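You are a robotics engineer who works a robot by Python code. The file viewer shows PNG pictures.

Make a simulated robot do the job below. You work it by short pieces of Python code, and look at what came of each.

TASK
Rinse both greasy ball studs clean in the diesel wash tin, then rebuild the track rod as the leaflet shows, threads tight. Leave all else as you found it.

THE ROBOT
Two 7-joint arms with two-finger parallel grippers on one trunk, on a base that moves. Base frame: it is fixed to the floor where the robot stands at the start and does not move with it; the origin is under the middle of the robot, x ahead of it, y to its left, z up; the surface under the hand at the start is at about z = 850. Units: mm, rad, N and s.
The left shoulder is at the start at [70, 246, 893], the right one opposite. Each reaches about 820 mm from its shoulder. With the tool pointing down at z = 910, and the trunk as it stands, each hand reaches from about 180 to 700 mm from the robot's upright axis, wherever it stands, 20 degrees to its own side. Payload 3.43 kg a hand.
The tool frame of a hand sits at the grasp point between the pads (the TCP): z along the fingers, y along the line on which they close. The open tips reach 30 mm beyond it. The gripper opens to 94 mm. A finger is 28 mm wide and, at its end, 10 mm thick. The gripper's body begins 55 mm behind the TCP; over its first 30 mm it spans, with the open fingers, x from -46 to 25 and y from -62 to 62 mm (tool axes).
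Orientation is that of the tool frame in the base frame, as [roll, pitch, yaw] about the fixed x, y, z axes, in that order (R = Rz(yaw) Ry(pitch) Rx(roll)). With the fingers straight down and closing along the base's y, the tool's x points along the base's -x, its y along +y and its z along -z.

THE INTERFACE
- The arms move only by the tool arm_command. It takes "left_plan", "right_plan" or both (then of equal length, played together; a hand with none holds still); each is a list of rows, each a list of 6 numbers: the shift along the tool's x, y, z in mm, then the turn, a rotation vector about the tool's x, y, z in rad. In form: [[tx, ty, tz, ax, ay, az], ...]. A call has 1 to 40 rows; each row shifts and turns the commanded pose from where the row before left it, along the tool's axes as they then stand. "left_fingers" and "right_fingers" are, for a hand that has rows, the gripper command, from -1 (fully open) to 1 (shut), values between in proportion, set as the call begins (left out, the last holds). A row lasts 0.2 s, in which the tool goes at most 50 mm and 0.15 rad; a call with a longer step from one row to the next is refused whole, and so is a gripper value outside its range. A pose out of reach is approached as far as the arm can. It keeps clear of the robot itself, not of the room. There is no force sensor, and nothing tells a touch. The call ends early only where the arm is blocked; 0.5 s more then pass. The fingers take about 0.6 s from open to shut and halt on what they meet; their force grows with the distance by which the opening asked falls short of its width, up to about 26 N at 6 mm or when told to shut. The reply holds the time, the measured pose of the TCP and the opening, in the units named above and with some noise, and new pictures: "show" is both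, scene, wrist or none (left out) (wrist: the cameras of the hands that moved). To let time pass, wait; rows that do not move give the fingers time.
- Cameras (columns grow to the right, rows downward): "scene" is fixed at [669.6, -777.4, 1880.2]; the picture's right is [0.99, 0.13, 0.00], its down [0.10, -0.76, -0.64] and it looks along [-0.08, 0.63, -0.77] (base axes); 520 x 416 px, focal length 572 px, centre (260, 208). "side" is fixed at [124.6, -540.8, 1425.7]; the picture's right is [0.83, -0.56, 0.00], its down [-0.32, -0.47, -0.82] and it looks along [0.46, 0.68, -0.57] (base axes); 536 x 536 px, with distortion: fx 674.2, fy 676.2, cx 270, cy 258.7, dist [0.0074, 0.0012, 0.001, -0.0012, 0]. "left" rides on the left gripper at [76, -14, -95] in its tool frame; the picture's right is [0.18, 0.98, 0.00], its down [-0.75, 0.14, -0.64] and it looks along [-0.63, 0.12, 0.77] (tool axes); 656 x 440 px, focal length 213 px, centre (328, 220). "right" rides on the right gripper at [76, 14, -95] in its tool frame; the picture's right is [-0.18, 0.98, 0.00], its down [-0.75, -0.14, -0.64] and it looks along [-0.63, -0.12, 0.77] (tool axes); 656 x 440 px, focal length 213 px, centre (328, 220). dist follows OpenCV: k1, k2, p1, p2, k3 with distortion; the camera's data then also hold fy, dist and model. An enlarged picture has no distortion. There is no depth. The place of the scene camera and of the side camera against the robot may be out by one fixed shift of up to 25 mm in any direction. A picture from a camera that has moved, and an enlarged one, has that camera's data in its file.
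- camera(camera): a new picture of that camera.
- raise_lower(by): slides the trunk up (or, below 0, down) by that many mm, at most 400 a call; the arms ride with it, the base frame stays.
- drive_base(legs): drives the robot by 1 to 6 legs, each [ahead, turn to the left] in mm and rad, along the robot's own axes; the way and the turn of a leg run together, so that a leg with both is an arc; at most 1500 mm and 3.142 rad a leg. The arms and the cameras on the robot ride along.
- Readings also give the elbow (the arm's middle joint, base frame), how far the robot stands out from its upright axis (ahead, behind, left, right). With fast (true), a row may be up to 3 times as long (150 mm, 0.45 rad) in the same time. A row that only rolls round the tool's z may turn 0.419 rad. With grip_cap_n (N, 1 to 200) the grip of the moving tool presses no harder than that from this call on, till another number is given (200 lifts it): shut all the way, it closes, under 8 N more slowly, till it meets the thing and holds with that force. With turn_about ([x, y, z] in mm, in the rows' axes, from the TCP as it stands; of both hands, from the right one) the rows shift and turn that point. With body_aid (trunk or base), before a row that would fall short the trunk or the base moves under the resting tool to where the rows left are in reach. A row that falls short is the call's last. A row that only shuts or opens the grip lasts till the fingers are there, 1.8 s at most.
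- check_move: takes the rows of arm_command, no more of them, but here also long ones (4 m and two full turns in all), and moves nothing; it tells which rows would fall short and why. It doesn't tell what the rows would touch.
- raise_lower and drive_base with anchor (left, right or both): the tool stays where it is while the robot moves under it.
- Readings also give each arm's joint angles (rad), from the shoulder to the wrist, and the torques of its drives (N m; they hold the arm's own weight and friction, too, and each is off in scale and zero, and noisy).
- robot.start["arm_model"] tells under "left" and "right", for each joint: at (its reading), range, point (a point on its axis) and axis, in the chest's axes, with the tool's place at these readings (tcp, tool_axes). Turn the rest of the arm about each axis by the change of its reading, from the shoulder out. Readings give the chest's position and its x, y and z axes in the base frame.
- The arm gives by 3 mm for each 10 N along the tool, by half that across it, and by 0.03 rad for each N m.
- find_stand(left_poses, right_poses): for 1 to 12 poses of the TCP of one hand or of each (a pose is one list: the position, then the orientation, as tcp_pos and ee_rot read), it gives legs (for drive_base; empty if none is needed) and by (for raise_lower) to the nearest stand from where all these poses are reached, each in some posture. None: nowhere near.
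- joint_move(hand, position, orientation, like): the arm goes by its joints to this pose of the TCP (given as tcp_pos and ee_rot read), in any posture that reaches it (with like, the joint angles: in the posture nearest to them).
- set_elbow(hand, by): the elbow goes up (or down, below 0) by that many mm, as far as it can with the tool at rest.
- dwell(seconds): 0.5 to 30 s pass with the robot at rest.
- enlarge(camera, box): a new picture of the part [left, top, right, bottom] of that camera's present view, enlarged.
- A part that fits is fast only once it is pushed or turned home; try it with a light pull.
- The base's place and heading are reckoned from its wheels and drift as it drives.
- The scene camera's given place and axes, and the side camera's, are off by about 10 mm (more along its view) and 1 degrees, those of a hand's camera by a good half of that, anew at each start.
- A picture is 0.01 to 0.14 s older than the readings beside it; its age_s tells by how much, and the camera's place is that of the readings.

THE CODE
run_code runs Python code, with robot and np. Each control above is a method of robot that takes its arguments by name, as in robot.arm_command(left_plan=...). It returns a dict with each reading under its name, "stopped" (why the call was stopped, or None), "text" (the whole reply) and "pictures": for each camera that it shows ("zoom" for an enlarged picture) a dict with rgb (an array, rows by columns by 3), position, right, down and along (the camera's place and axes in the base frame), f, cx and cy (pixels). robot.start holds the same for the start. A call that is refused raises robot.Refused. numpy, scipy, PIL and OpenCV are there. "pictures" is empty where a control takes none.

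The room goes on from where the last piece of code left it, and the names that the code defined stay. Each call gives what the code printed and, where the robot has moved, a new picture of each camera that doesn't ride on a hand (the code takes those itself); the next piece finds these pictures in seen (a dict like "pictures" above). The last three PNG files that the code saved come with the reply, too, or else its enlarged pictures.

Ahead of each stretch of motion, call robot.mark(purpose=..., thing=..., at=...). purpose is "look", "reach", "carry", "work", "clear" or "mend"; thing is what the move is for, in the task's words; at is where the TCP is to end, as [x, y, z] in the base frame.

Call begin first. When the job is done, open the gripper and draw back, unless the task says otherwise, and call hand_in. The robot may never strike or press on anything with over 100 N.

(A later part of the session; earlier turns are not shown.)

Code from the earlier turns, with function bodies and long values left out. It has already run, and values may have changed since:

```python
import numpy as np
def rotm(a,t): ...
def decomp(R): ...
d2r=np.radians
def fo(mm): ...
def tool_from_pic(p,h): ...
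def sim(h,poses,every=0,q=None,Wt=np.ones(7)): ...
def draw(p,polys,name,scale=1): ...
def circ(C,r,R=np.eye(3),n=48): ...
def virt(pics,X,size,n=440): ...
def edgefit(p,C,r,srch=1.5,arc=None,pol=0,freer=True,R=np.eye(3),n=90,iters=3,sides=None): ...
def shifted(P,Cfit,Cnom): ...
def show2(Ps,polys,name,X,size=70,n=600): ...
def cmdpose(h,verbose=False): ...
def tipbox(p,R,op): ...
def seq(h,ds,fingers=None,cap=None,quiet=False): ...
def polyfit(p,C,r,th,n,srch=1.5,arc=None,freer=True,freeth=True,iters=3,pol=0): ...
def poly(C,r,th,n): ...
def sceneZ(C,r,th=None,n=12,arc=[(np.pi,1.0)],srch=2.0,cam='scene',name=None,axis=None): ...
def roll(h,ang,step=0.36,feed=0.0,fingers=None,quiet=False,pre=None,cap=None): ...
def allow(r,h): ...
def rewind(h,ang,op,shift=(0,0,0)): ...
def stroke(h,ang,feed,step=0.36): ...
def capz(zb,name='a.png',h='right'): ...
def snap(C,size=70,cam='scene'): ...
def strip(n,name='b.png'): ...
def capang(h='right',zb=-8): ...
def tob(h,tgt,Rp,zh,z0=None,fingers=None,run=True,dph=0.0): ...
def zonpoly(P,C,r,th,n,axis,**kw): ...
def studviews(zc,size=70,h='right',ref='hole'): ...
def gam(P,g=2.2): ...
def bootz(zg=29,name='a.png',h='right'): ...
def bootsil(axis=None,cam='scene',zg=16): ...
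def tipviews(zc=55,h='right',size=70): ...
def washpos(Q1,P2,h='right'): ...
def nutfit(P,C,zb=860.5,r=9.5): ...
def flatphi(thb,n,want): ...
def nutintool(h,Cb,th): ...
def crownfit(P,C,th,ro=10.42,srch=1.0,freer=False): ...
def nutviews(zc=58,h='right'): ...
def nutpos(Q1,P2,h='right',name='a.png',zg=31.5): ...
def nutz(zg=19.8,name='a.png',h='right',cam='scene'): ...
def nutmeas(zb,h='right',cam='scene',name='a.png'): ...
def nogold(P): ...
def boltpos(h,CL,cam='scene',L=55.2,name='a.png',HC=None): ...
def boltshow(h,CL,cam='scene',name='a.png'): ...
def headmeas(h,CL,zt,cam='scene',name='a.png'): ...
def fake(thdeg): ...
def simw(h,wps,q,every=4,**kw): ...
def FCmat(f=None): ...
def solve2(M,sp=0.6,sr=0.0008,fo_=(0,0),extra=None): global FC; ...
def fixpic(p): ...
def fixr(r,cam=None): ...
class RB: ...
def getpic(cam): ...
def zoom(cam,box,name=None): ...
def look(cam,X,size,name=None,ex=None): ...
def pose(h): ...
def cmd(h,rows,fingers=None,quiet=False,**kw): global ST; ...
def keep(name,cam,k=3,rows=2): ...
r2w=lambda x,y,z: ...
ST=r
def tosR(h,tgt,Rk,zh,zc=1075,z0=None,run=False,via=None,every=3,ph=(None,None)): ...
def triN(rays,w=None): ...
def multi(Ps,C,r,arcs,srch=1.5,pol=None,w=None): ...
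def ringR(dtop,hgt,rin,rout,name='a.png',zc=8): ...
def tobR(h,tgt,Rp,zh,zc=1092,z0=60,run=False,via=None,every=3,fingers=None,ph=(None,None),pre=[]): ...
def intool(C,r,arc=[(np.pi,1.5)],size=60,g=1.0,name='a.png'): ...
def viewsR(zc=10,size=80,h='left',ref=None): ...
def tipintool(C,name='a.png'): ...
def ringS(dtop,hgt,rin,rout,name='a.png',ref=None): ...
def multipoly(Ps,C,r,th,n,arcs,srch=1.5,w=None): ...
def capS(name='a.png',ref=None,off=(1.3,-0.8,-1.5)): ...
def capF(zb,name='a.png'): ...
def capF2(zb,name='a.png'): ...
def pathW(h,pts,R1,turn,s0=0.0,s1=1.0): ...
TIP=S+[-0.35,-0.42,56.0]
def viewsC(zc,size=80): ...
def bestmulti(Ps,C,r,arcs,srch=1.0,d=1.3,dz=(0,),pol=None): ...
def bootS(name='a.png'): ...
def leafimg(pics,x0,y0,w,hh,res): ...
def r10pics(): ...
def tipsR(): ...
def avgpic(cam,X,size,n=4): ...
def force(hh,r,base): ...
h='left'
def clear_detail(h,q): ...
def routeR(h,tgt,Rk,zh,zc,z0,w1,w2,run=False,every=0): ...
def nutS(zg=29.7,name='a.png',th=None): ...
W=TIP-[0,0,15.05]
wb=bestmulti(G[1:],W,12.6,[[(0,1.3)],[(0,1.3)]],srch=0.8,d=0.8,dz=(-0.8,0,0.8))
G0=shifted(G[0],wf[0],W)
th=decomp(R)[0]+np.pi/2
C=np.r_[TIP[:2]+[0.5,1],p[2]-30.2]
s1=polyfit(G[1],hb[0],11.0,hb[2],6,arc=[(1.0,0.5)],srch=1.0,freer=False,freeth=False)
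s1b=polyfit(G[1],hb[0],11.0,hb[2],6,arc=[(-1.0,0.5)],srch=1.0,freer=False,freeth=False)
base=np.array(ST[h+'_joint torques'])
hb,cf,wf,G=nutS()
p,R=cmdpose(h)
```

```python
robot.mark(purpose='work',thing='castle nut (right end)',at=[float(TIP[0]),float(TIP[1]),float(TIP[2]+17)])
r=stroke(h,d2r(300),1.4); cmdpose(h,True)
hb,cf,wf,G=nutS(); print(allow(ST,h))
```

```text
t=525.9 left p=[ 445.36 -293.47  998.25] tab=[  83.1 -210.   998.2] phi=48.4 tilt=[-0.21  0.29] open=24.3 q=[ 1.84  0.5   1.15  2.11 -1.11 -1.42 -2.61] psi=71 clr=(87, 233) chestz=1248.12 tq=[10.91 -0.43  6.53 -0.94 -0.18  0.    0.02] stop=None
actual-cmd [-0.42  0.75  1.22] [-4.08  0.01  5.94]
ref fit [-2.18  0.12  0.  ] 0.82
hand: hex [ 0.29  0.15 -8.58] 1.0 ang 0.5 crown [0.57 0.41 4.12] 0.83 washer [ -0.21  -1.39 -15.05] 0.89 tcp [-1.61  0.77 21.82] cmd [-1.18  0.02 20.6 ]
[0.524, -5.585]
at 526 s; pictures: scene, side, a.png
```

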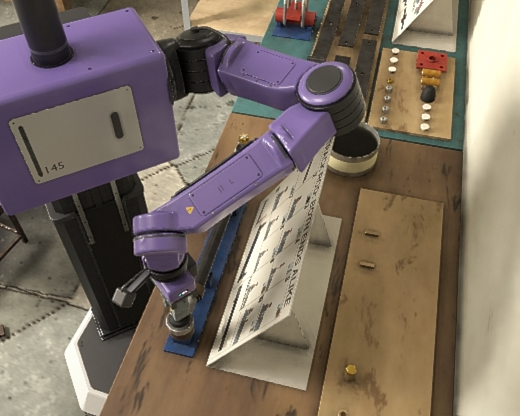

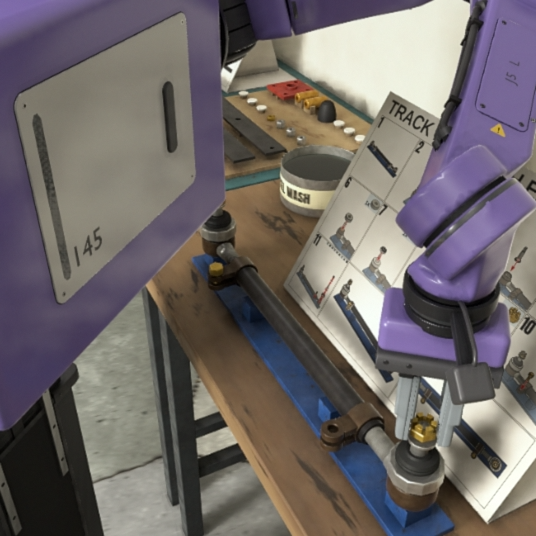

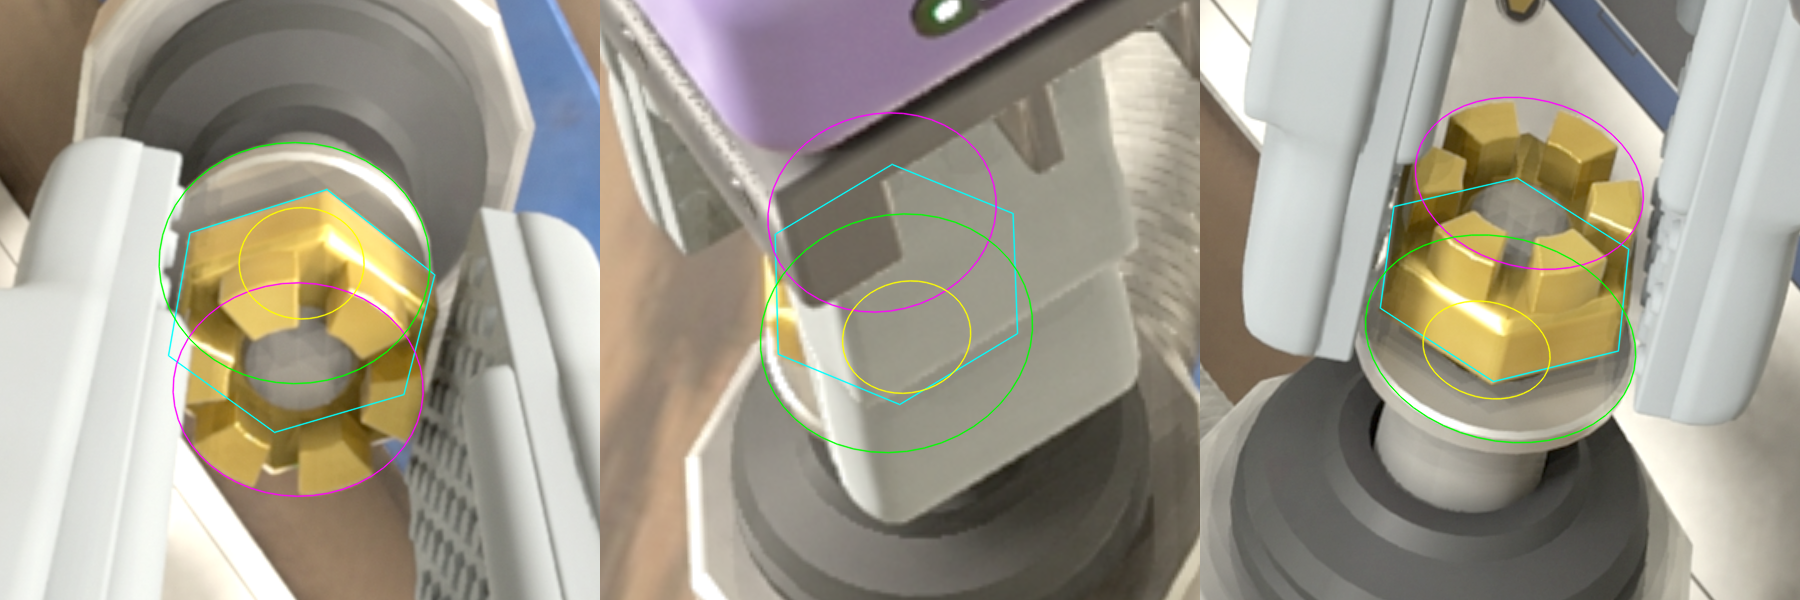

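```python
r=rewind(h,d2r(300),35,shift=(-0.1,0.6,3.0)); cmdpose(h,True)
hb,cf,wf,G=nutS(zg=pose(h)[0][2]-0.7-(TIP[2]-8.55)); print(allow(ST,h))
```

```text
t=529.8 left p=[ 443.27 -293.1   998.95] tab=[  81.  -209.9  999. ] phi=-11.9 tilt=[ 0.09 -0.17] open=35.2 q=[ 2.6  -0.24  0.53  2.1  -0.06 -0.54  1.56] psi=5 clr=(106, 448) chestz=1248.12 tq=[11.04  4.97  0.61 -4.55 -0.02 -0.09  0.03] stop=None
actual-cmd [-1.5  -0.24 -1.66] [ 1.94 -3.55  2.91]
ref fit [-2.89  1.03  0.  ] 0.78
hand: hex [ 0.34  0.04 -8.55] 1.0 ang 0.6 crown [0.88 0.07 4.15] 1.0 washer [ -0.86  -0.12 -15.05] 1.0 tcp [-2.85  0.36 21.81] cmd [-1.36  0.6  23.47]
[5.76, -0.175]
at 530 s; pictures: scene, side, a.png
```

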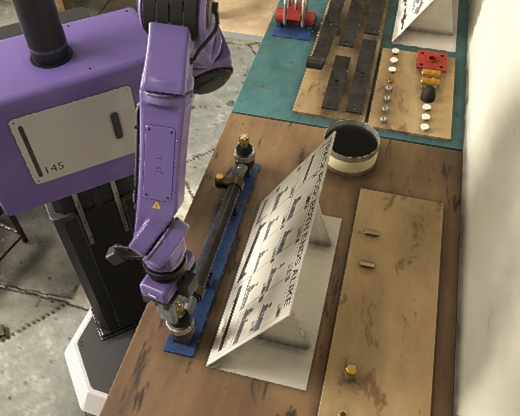

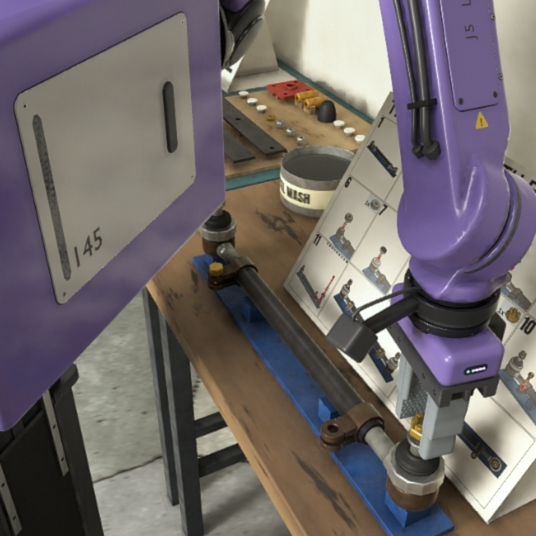

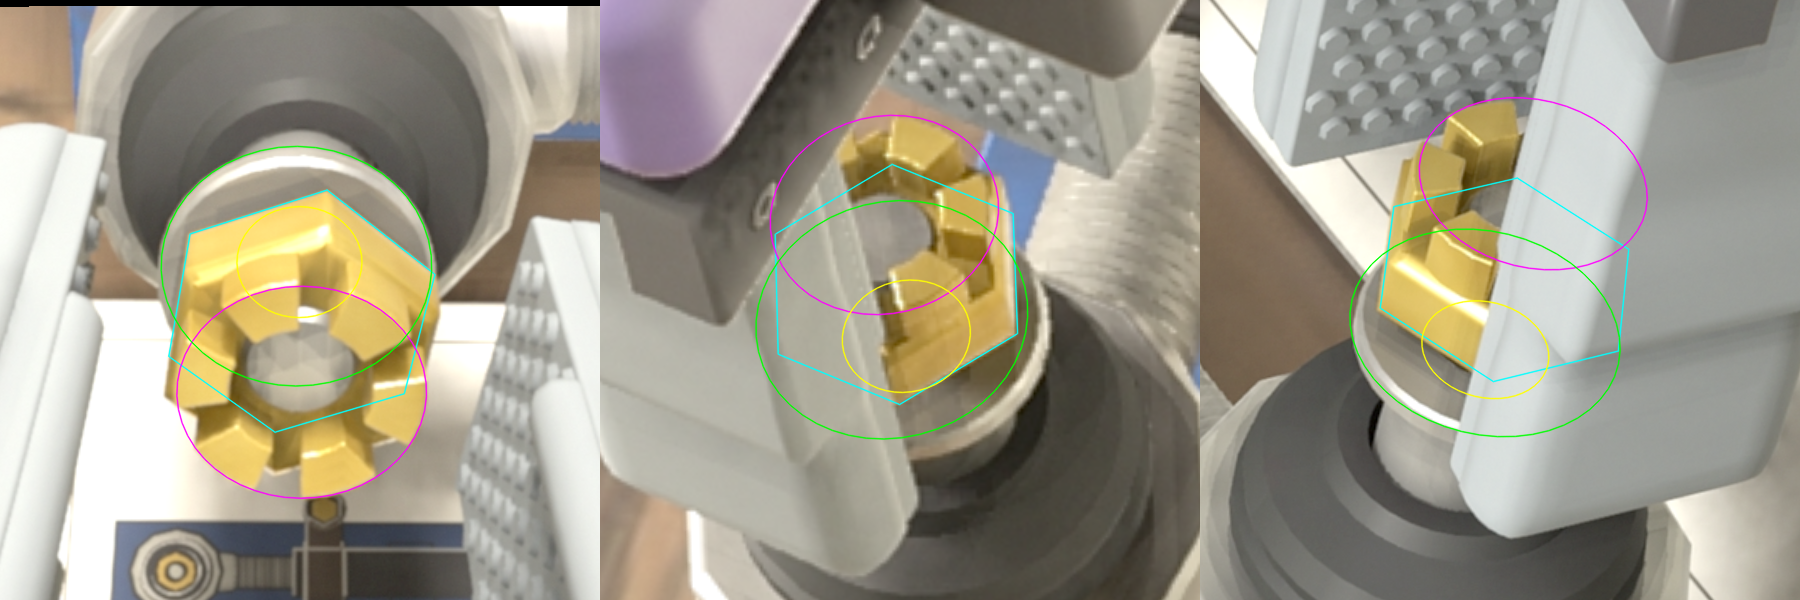

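```python
BIAS=np.array([1.3,0.3,0.9])
def strokeB(h,ang,feed,bias,step=0.36):
    p,R=cmdpose(h); s=R.T@(-np.array(bias,float))
    return roll(h,ang-0.1,step=step,feed=feed,fingers=1,pre=[[0,0,0,0,0,0],[s[0],s[1],s[2],0,0,0.1]])
def rewindB(h,ang,op,bias,shift=(0,0,0)):
    p,R=cmdpose(h); s=R.T@np.array(shift,float); a=-ang+0.1+(0.1 if np.any(shift) else 0)
    n=int(np.ceil(abs(a)/0.41)); rows=[[0,0,0,0,0,0]]+([[s[0],s[1],s[2],0,0,-0.1]] if np.any(shift) else [])+[[0,0,0,0,0,a/n]]*n
    Re=R@rotm([0,0,1],-ang+0.1); b=Re.T@np.array(bias,float); rows=rows+[[b[0],b[1],b[2],0,0,-0.1]]
    return cmd(h,rows,fo(op))
seq(h,[BIAS],quiet=True); print(pose(h)[0]-TIP)
r=strokeB(h,d2r(300),1.4,BIAS); cmdpose(h,True)
hb,cf,wf,G=nutS(zg=pose(h)[0][2]-0.7-(TIP[2]-10.0)); print(allow(ST,h))
```

```text
[-1.33 -0.32 22.25]
t=534.9 left p=[ 445.67 -292.98  998.05] tab=[  83.3 -209.5  998. ] phi=47.8 tilt=[-0.04  0.12] open=24.2 q=[ 1.84  0.5   1.15  2.11 -1.1  -1.43 -2.61] psi=71 clr=(84, 230) chestz=1246.32 tq=[12.96 -1.3   8.31 -1.28 -0.15  0.28  0.08] stop=None
actual-cmd [ 1.14  0.14 -0.46] [-0.16  0.19 -3.53]
ref fit [-2.03 -0.84  0.  ] 0.8
hand: hex [  0.45   0.19 -10.  ] 1.0 ang 0.9 crown [0.8  0.57 2.7 ] 0.93 washer [ -0.08  -1.35 -15.05] 0.86 tcp [-0.23  0.7  21.43] cmd [-1.36  0.56 21.88]
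[0.524, -5.585]
at 535 s; pictures: scene, side, a.png
```

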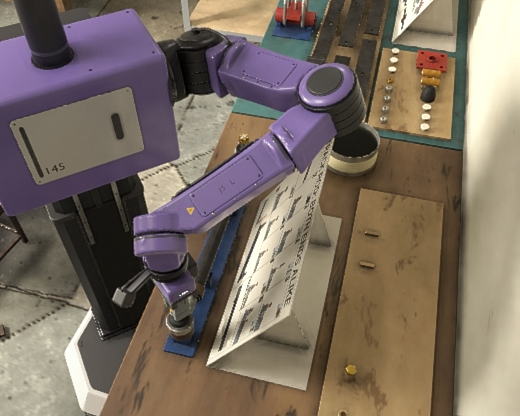

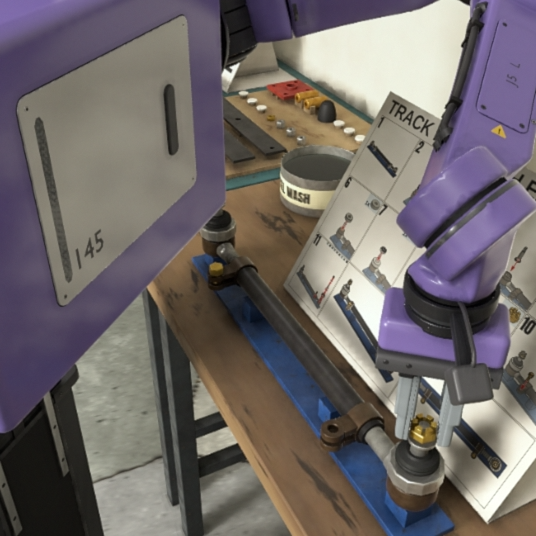

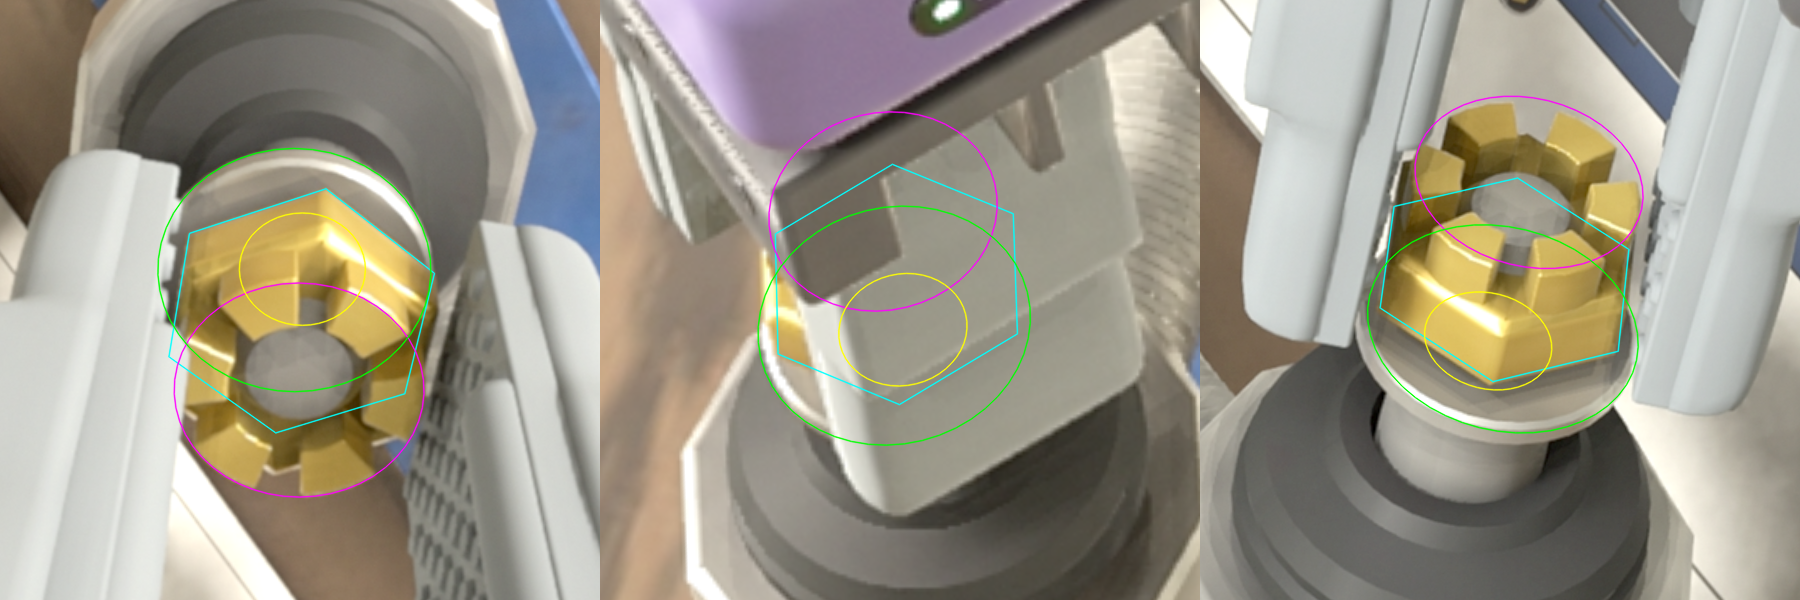

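```python
BIAS=np.array([1.0,0.6,0.9])
r=rewindB(h,d2r(300),35,BIAS); print('tcp',pose(h)[0]-TIP)
r=strokeB(h,d2r(300),1.4,BIAS); cmdpose(h,True)
hb,cf,wf,G=nutS(zg=pose(h)[0][2]-0.7-(TIP[2]-11.45)); print(allow(ST,h))
```

```text
t=538.6 left p=[ 445.68 -292.78  998.25] tab=[  83.3 -209.3  998.2] phi=-11.7 tilt=[-0.04 -0.06] open=34.9 q=[ 2.59 -0.22  0.53  2.11 -0.1  -0.54  1.59] psi=6 clr=(104, 441) chestz=1249.72 tq=[10.96  4.93  0.73 -4.23 -0.18 -0.01 -0.02] stop=None
tcp [-0.03  0.55 21.87]
t=543.4 left p=[ 445.76 -293.28  996.75] tab=[  83.5 -209.8  996.8] phi=47.6 tilt=[ 0.03 -0.06] open=24.3 q=[ 1.83  0.5   1.16  2.1  -1.11 -1.44 -2.61] psi=71 clr=(85, 231) chestz=1248.72 tq=[12.71 -1.14  7.35 -1.19 -0.15  0.08  0.03] stop=None
actual-cmd [1.14 0.09 0.07] [ 2.31 -0.94 -5.24]
ref fit [-1.06  0.25  0.  ] 0.98
hand: hex [  0.26   0.11 -11.45] 1.0 ang 0.6 crown [0.4  0.29 1.25] 1.0 washer [ -0.25  -1.4  -15.05] 0.86 tcp [-0.16  0.63 20.45] cmd [-1.3   0.55 20.38]
[0.524, -5.585]
at 543 s; pictures: scene, side, a.png
```

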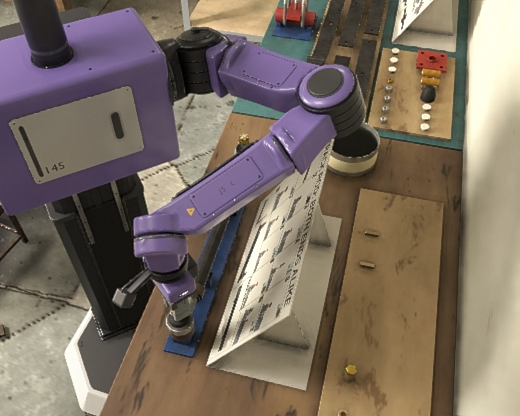

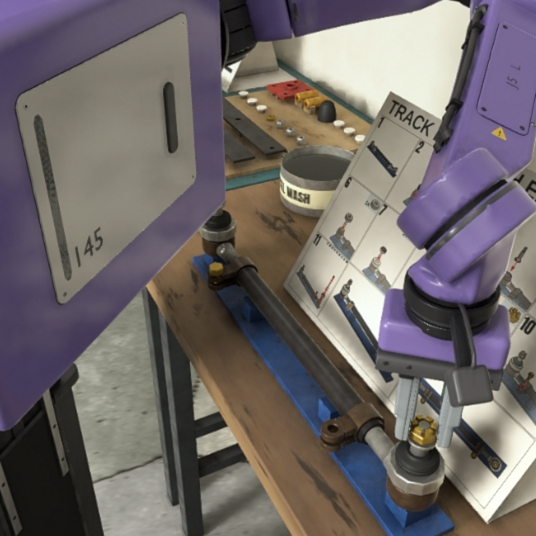

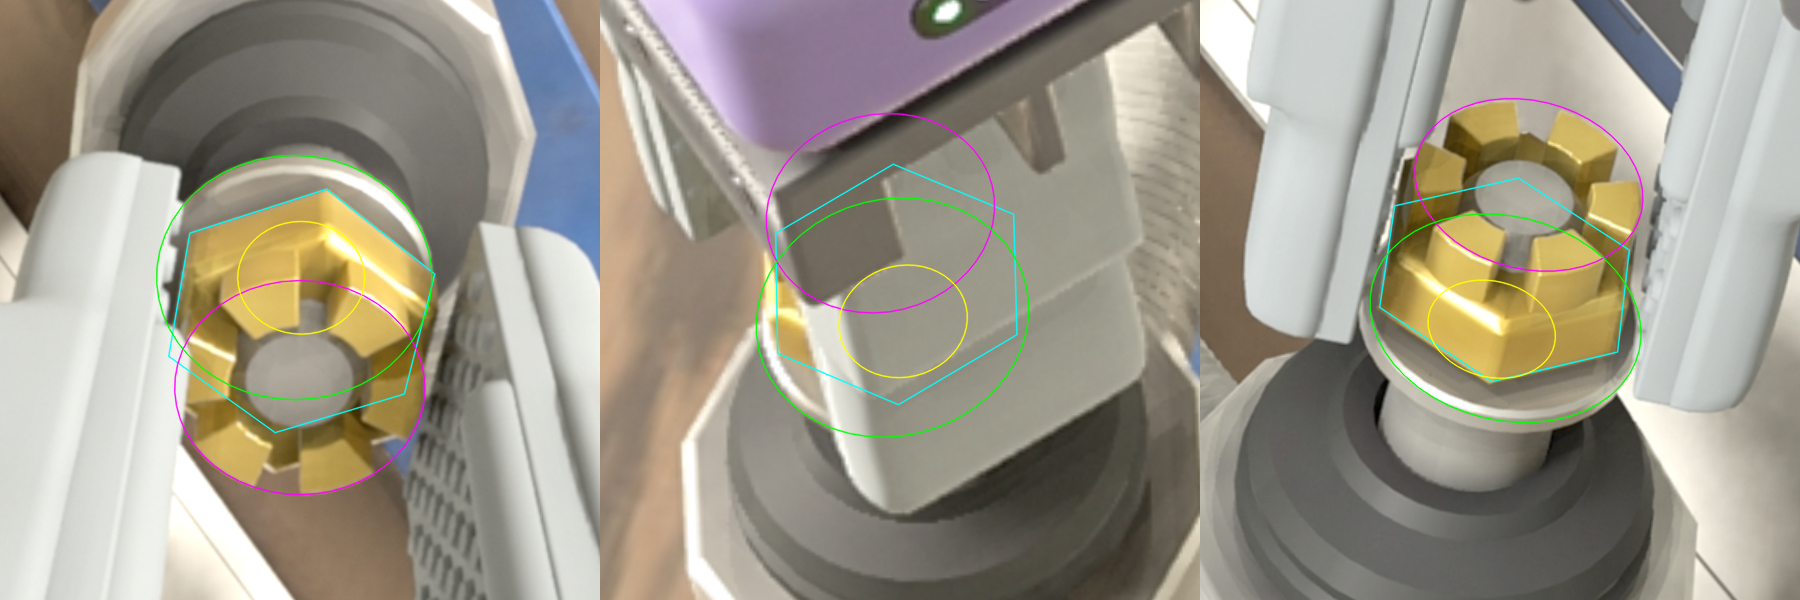

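```python
BIAS=np.array([0.2,0.4,0.5])
r=rewindB(h,d2r(300),35,BIAS); print('tcp',pose(h)[0]-TIP)
r=strokeB(h,d2r(300),1.4,BIAS); cmdpose(h,True)
hb,cf,wf,G=nutS(zg=pose(h)[0][2]-0.7-(TIP[2]-12.9)); print(allow(ST,h))
```

```text
t=547.0 left p=[ 443.75 -293.72  997.65] tab=[  81.5 -210.5  997.6] phi=-11.7 tilt=[ 0.2  -0.06] open=35.5 q=[ 2.58 -0.22  0.54  2.1  -0.12 -0.55  1.61] psi=6 clr=(104, 439) chestz=1247.92 tq=[11.02  5.15  0.89 -4.33 -0.04 -0.18  0.04] stop=None
tcp [-2.17 -0.32 20.57]
t=551.8 left p=[ 445.37 -293.07  994.95] tab=[  83.1 -209.6  995. ] phi=47.9 tilt=[-0.04  0.29] open=24.2 q=[ 1.81  0.51  1.16  2.11 -1.12 -1.44 -2.61] psi=72 clr=(84, 230) chestz=1247.42 tq=[13.37 -0.12  8.15 -1.29 -0.28  0.06  0.  ] stop=None
actual-cmd [ 0.8   0.01 -0.41] [-3.12  2.99 -2.05]
ref fit [-1.13  0.14  0.  ] 0.82
hand: hex [  0.41   0.34 -12.9 ] 1.0 ang 0.2 crown [ 0.72  0.62 -0.2 ] 1.0 washer [ -0.12  -1.24 -15.05] 0.95 tcp [-0.49  0.5  18.54] cmd [-1.3   0.5  18.95]
[0.524, -5.585]
at 552 s; pictures: scene, side, a.png
```

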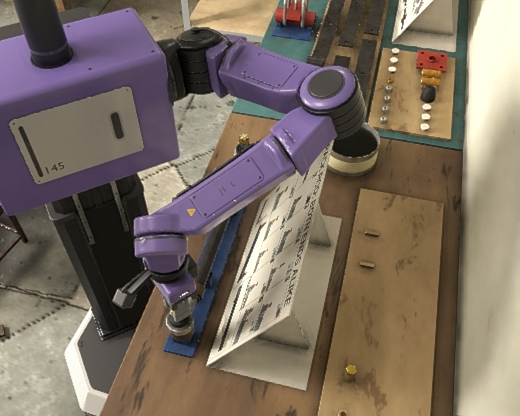

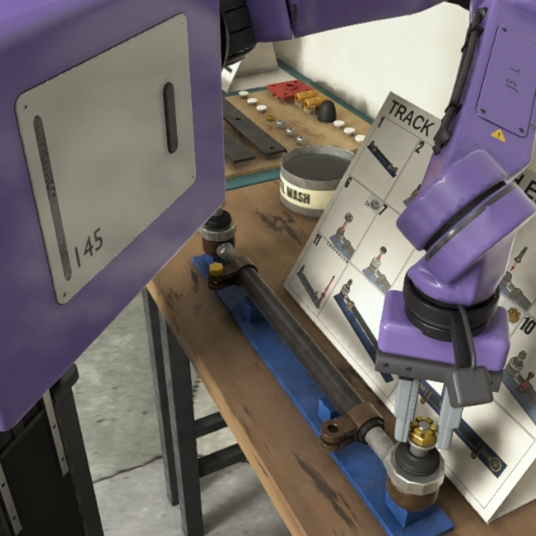

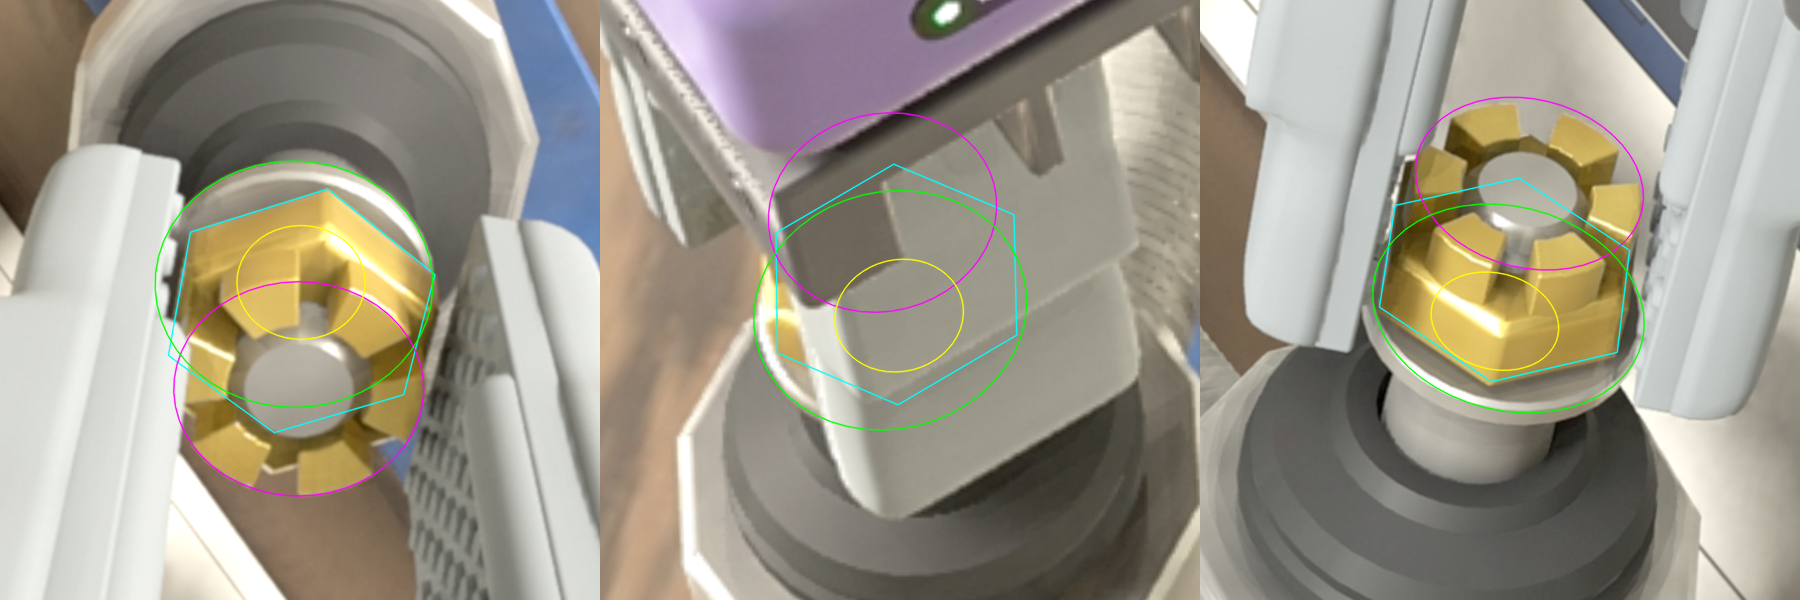

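```python
BIAS=np.array([0.6,0.5,0.5])
r=rewindB(h,d2r(300),35,BIAS,shift=(0,0,0.6)); print('tcp',pose(h)[0]-TIP)
r=strokeB(h,d2r(245),1.1,BIAS); cmdpose(h,True)
hb,cf,wf,G=nutS(zg=pose(h)[0][2]-0.7-(TIP[2]-14.1)); print(allow(ST,h))
```

```text
t=555.7 left p=[ 445.29 -292.37  997.65] tab=[  82.9 -209.   997.6] phi=-11.6 tilt=[-0.21 -0.  ] open=35.3 q=[ 2.57 -0.19  0.54  2.11 -0.17 -0.54  1.65] psi=8 clr=(103, 432) chestz=1248.12 tq=[10.07  4.12  1.73 -4.61 -0.13 -0.02  0.01] stop=None
tcp [-1.32  1.26 20.38]
t=559.9 left p=[ 443.48 -292.61  995.04] tab=[  81.1 -209.4  995. ] phi=103.3 tilt=[-0.09  0.23] open=24.6 q=[ 1.93  0.45  1.05  2.11 -1.09 -1.3  -1.69] psi=64 clr=(77, 242) chestz=1249.52 tq=[12.52  0.25  7.53 -2.06 -0.24 -0.17 -0.1 ] stop=None
actual-cmd [-0.05  0.57 -0.3 ] [-2.43 -0.97  4.24]
ref fit [0.26 1.72 0.  ] 0.77
hand: hex [  0.05  -0.   -14.1 ] 0.97 ang -0.6 crown [ 0.05 -0.16 -1.4 ] 1.0 washer [  0.41   0.   -15.05] 0.92 tcp [-1.35  1.06 18.19] cmd [-1.29  0.48 18.49]
[1.396, -4.712]
at 560 s; pictures: scene, side, a.png
```

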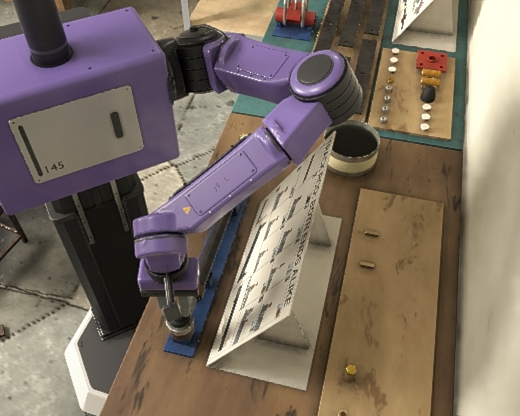

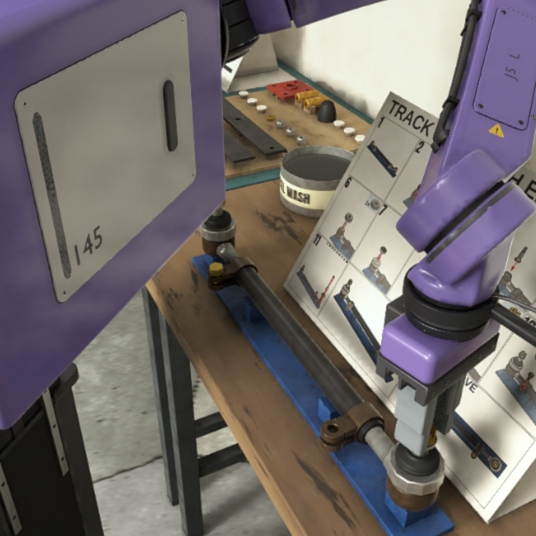

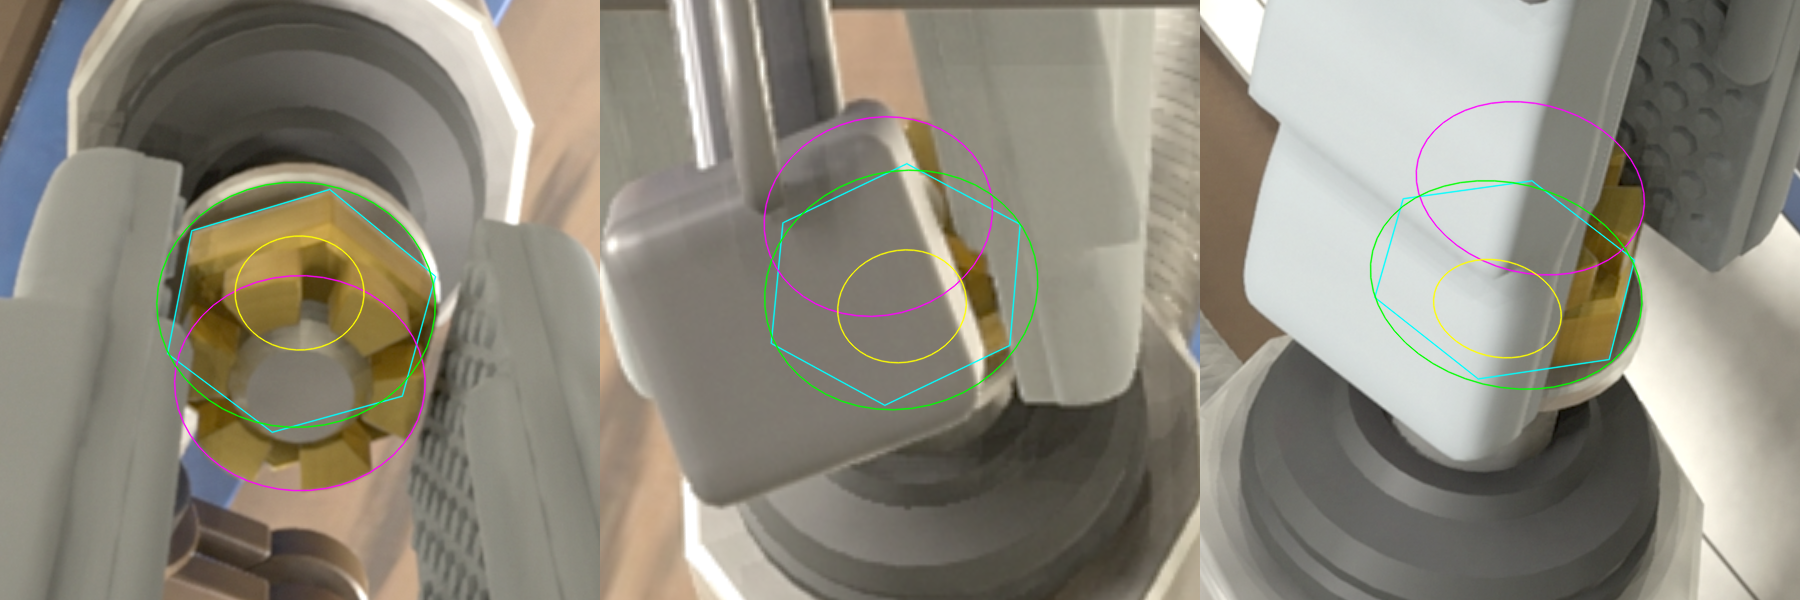

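```python
a0=np.degrees(hb[2])%60; print('abs',a0)
r=roll(h,d2r(30),step=0.2); cmdpose(h,True)
best=max((polyfit(gam(viewsC(42,60)[0],1.5),TIP+[0,0,-14.2],11.0,hb[2]-d2r(a),6,arc=[(np.pi,1.0)],srch=1.0,freer=False) for a in (0,10,20,30)),key=lambda a:a[3])
print('abs',np.degrees(best[2])%60,best[3],best[0]-TIP,'turned',(a0-np.degrees(best[2]))%60)
hb,cf,wf,G=nutS(zg=pose(h)[0][2]-0.7-(TIP[2]-14.2),th=best[2]); print(allow(ST,h))
```

```text
abs 6.076650260100678
t=561.0 left p=[ 444.44 -294.04  994.05] tab=[  82.2 -210.7  994. ] phi=73.0 tilt=[-0.09  0.23] open=22.7 q=[ 1.87  0.48  1.11  2.11 -1.11 -1.38 -2.19] psi=69 clr=(76, 234) chestz=1247.02 tq=[12.52  0.55  7.87 -1.69 -0.14 -0.12  0.06] stop=None
actual-cmd [ 0.22 -0.75 -0.27] [-2.98 -0.85 -1.34]
ref fit [-1.42 -0.72  0.  ] 0.81
ref fit [-1.41 -0.72  0.  ] 0.81
ref fit [-0.17  3.18  0.  ] 0.85
ref fit [-1.06 -0.91  0.  ] 0.8
abs 59.69111687184929 0.6842105263157895 [ -0.98  -0.57 -14.2 ] turned 6.385533388251389
ref fit [-0.11  3.17  0.  ] 0.83
hand: hex [ -0.31  -0.74 -14.2 ] 0.87 ang 2.2 crown [ 0.22 -0.16 -1.5 ] 0.37 washer [ -0.69  -1.5  -15.05] 0.73 tcp [-1.09 -0.29 18.19] cmd [-1.3   0.46 18.46]
[0.873, -5.236]
at 561 s; pictures: scene, side, a.png
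```

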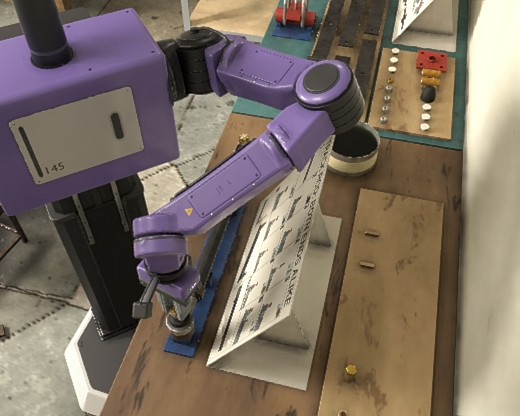

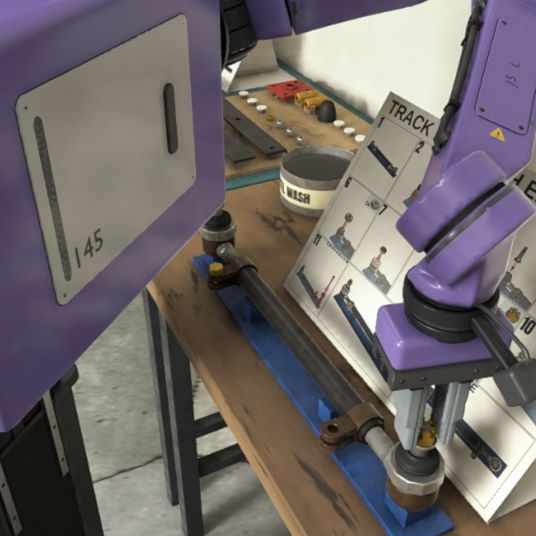

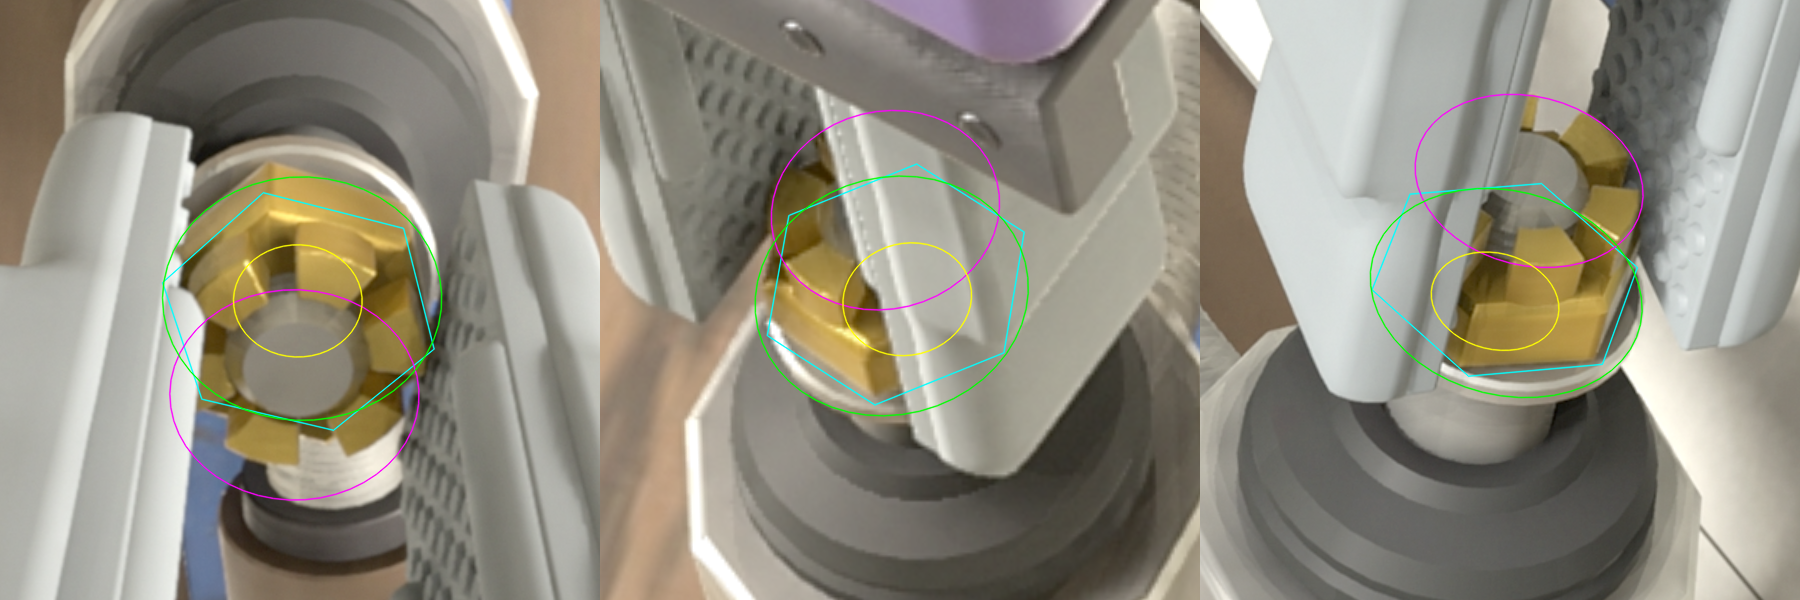

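```python
def nutang(name='a.png'):
    p,R=pose(h); C=TIP+[0,0,-14.2]; P=look(h,C+[0,0,7],50); G=gam(P,1.5); pp,Rr=tool_from_pic(P['raw'],h)
    C0=np.r_[pp[:2],C[2]+0.7]
    c=[polyfit(G,C0+[dx,dy,0],11.0,d2r(a),6,arc=[(np.pi,1.0)],srch=0.8,freer=False) for dx in (-2,-1,0,1,2) for dy in (-2,-1,0,1,2) for a in (-10,0,10)]
    c=[x for x in c if x[3]>0.8]; away=(C0-P['position'])[:2]; away/=np.linalg.norm(away)
    b=max(c,key=lambda a:a[3]-0.05*(a[0][:2]@away-C0[:2]@away))
    print('nut abs',round(np.degrees(b[2]+0.5)%60-np.degrees(0.5),1),round(b[3],2),b[0]-pp,'hand',round(np.degrees(decomp(Rr)[0]),1)); draw(virt([G],C+[0,0,5],50,600),[(poly(*b[:3],6),(0,255,255))],name); return b
b=nutang('b.png')
r=roll(h,d2r(20),step=0.15); cmdpose(h,True)
b=nutang()
```

```text
nut abs -1.3 0.95 [  0.69   0.39 -32.46] hand 66.5
t=562.2 left p=[ 444.45 -293.64  994.05] tab=[  82.2 -210.3  994. ] phi=54.0 tilt=[-0.04  0.23] open=21.1 q=[ 1.84  0.5   1.14  2.11 -1.11 -1.41 -2.51] psi=71 clr=(81, 232) chestz=1247.02 tq=[12.63 -1.04  8.24 -1.11 -0.35 -0.45 -0.5 ] stop=None
actual-cmd [ 0.51  0.16 -0.35] [-2.35  0.31 17.11]
nut abs -10.9 0.89 [  0.28  -0.16 -32.3 ] hand 47.5
at 562 s; pictures: scene, side, b.png, a.png
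```

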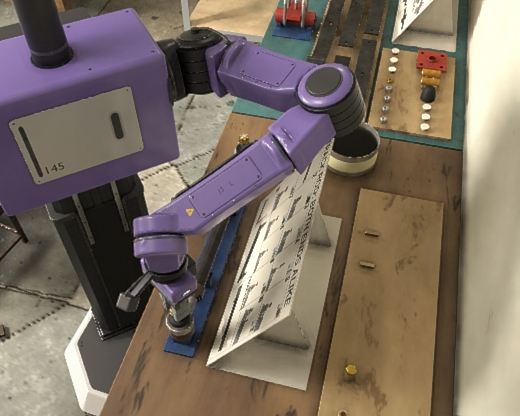

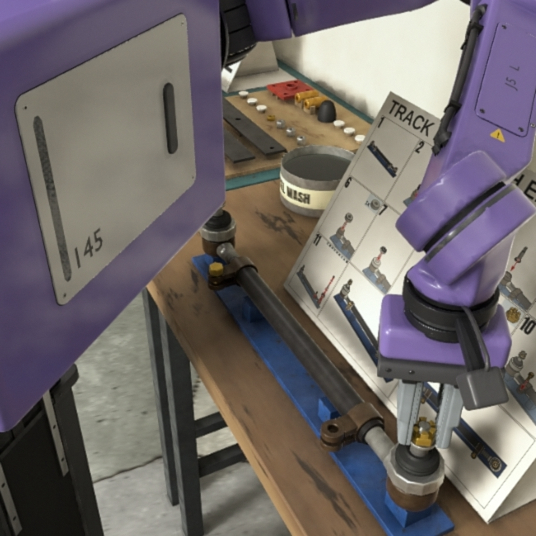

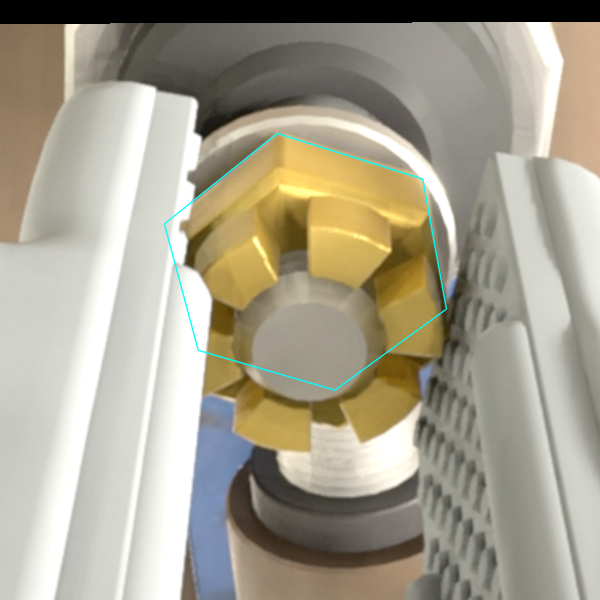

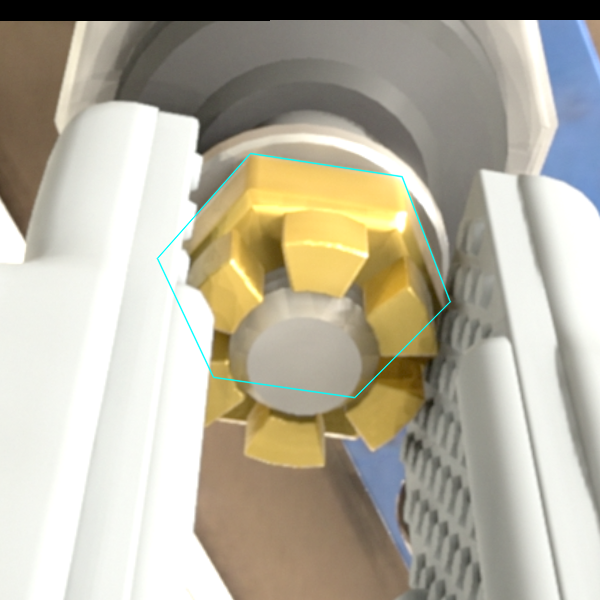

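```python
r=roll(h,d2r(14),step=0.15); cmdpose(h,True)
b=nutang(); print(allow(ST,h))
```

```text
t=563.2 left p=[ 443.95 -293.82  994.05] tab=[  81.7 -210.6  994. ] phi=39.8 tilt=[-0.1   0.06] open=23.1 q=[ 1.8   0.51  1.17  2.1  -1.12 -1.45 -2.74] psi=73 clr=(87, 229) chestz=1247.22 tq=[12.7  -0.06  8.25 -1.23 -0.47 -0.44 -0.39] stop=None
actual-cmd [-0.24 -0.2  -1.12] [-0.53  1.3  12.36]
nut abs -14.6 0.95 [ -0.13  -0.55 -30.3 ] hand 33.2
[0.349, -5.934]
at 563 s; pictures: scene, side, a.png
```

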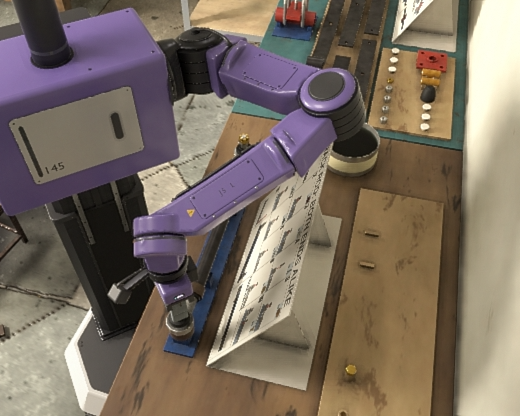

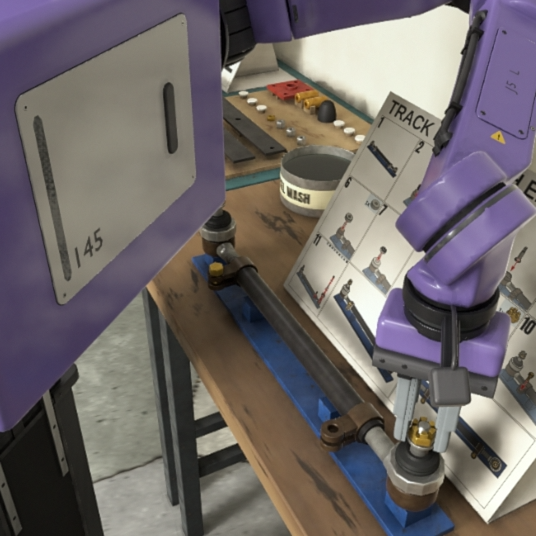

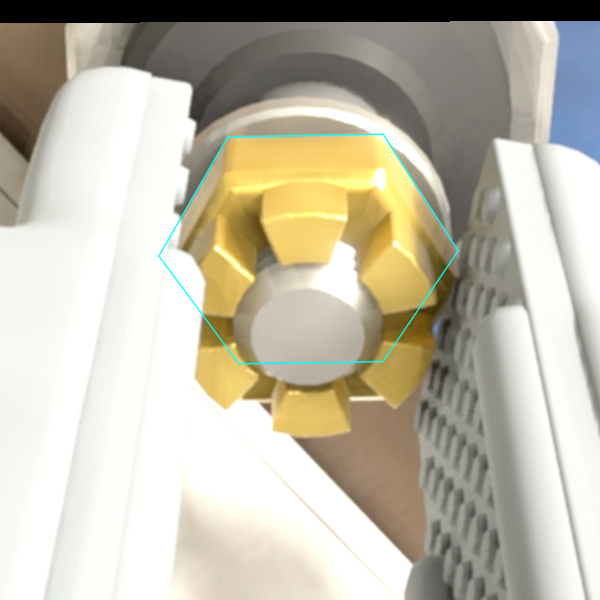

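```python
r=cmd(h,[[0,0,0,0,0,0],[0,0,0,0,0,-0.14],[0,0,0,0,0,-0.13]],fo(31)); b=nutang('b.png')
r=cmd(h,[[0,0,0,0,0,0],[0,0,0,0,0,0.09],[0,0,0,0,0,0.1],[0,0,0,0,0,0.08]],1); cmdpose(h,True)
b=nutang()
```

```text
t=564.6 left p=[ 444.16 -293.53  993.75] tab=[  81.9 -210.2  993.8] phi=54.4 tilt=[-0.04  0.12] open=31.1 q=[ 1.82  0.5   1.15  2.11 -1.12 -1.42 -2.49] psi=71 clr=(83, 232) chestz=1248.92 tq=[13.51  0.13  7.9  -0.86 -0.14 -0.06  0.03] stop=None
nut abs -13.9 0.95 [  0.69  -0.39 -31.34] hand 47.9
t=566.1 left p=[ 444.35 -293.64  993.85] tab=[  82.1 -210.3  993.8] phi=39.8 tilt=[0.09 0.06] open=23.1 q=[ 1.8   0.51  1.17  2.1  -1.12 -1.45 -2.74] psi=73 clr=(89, 231) chestz=1248.92 tq=[13.29 -1.26  8.25 -1.11 -0.29 -0.26 -0.36] stop=None
actual-cmd [-0.46  0.14 -0.6 ] [ 0.73  1.41 11.19]
nut abs -14.5 0.89 [ -0.2   -0.47 -31.03] hand 33.2
at 566 s; pictures: scene, side, b.png, a.png
```

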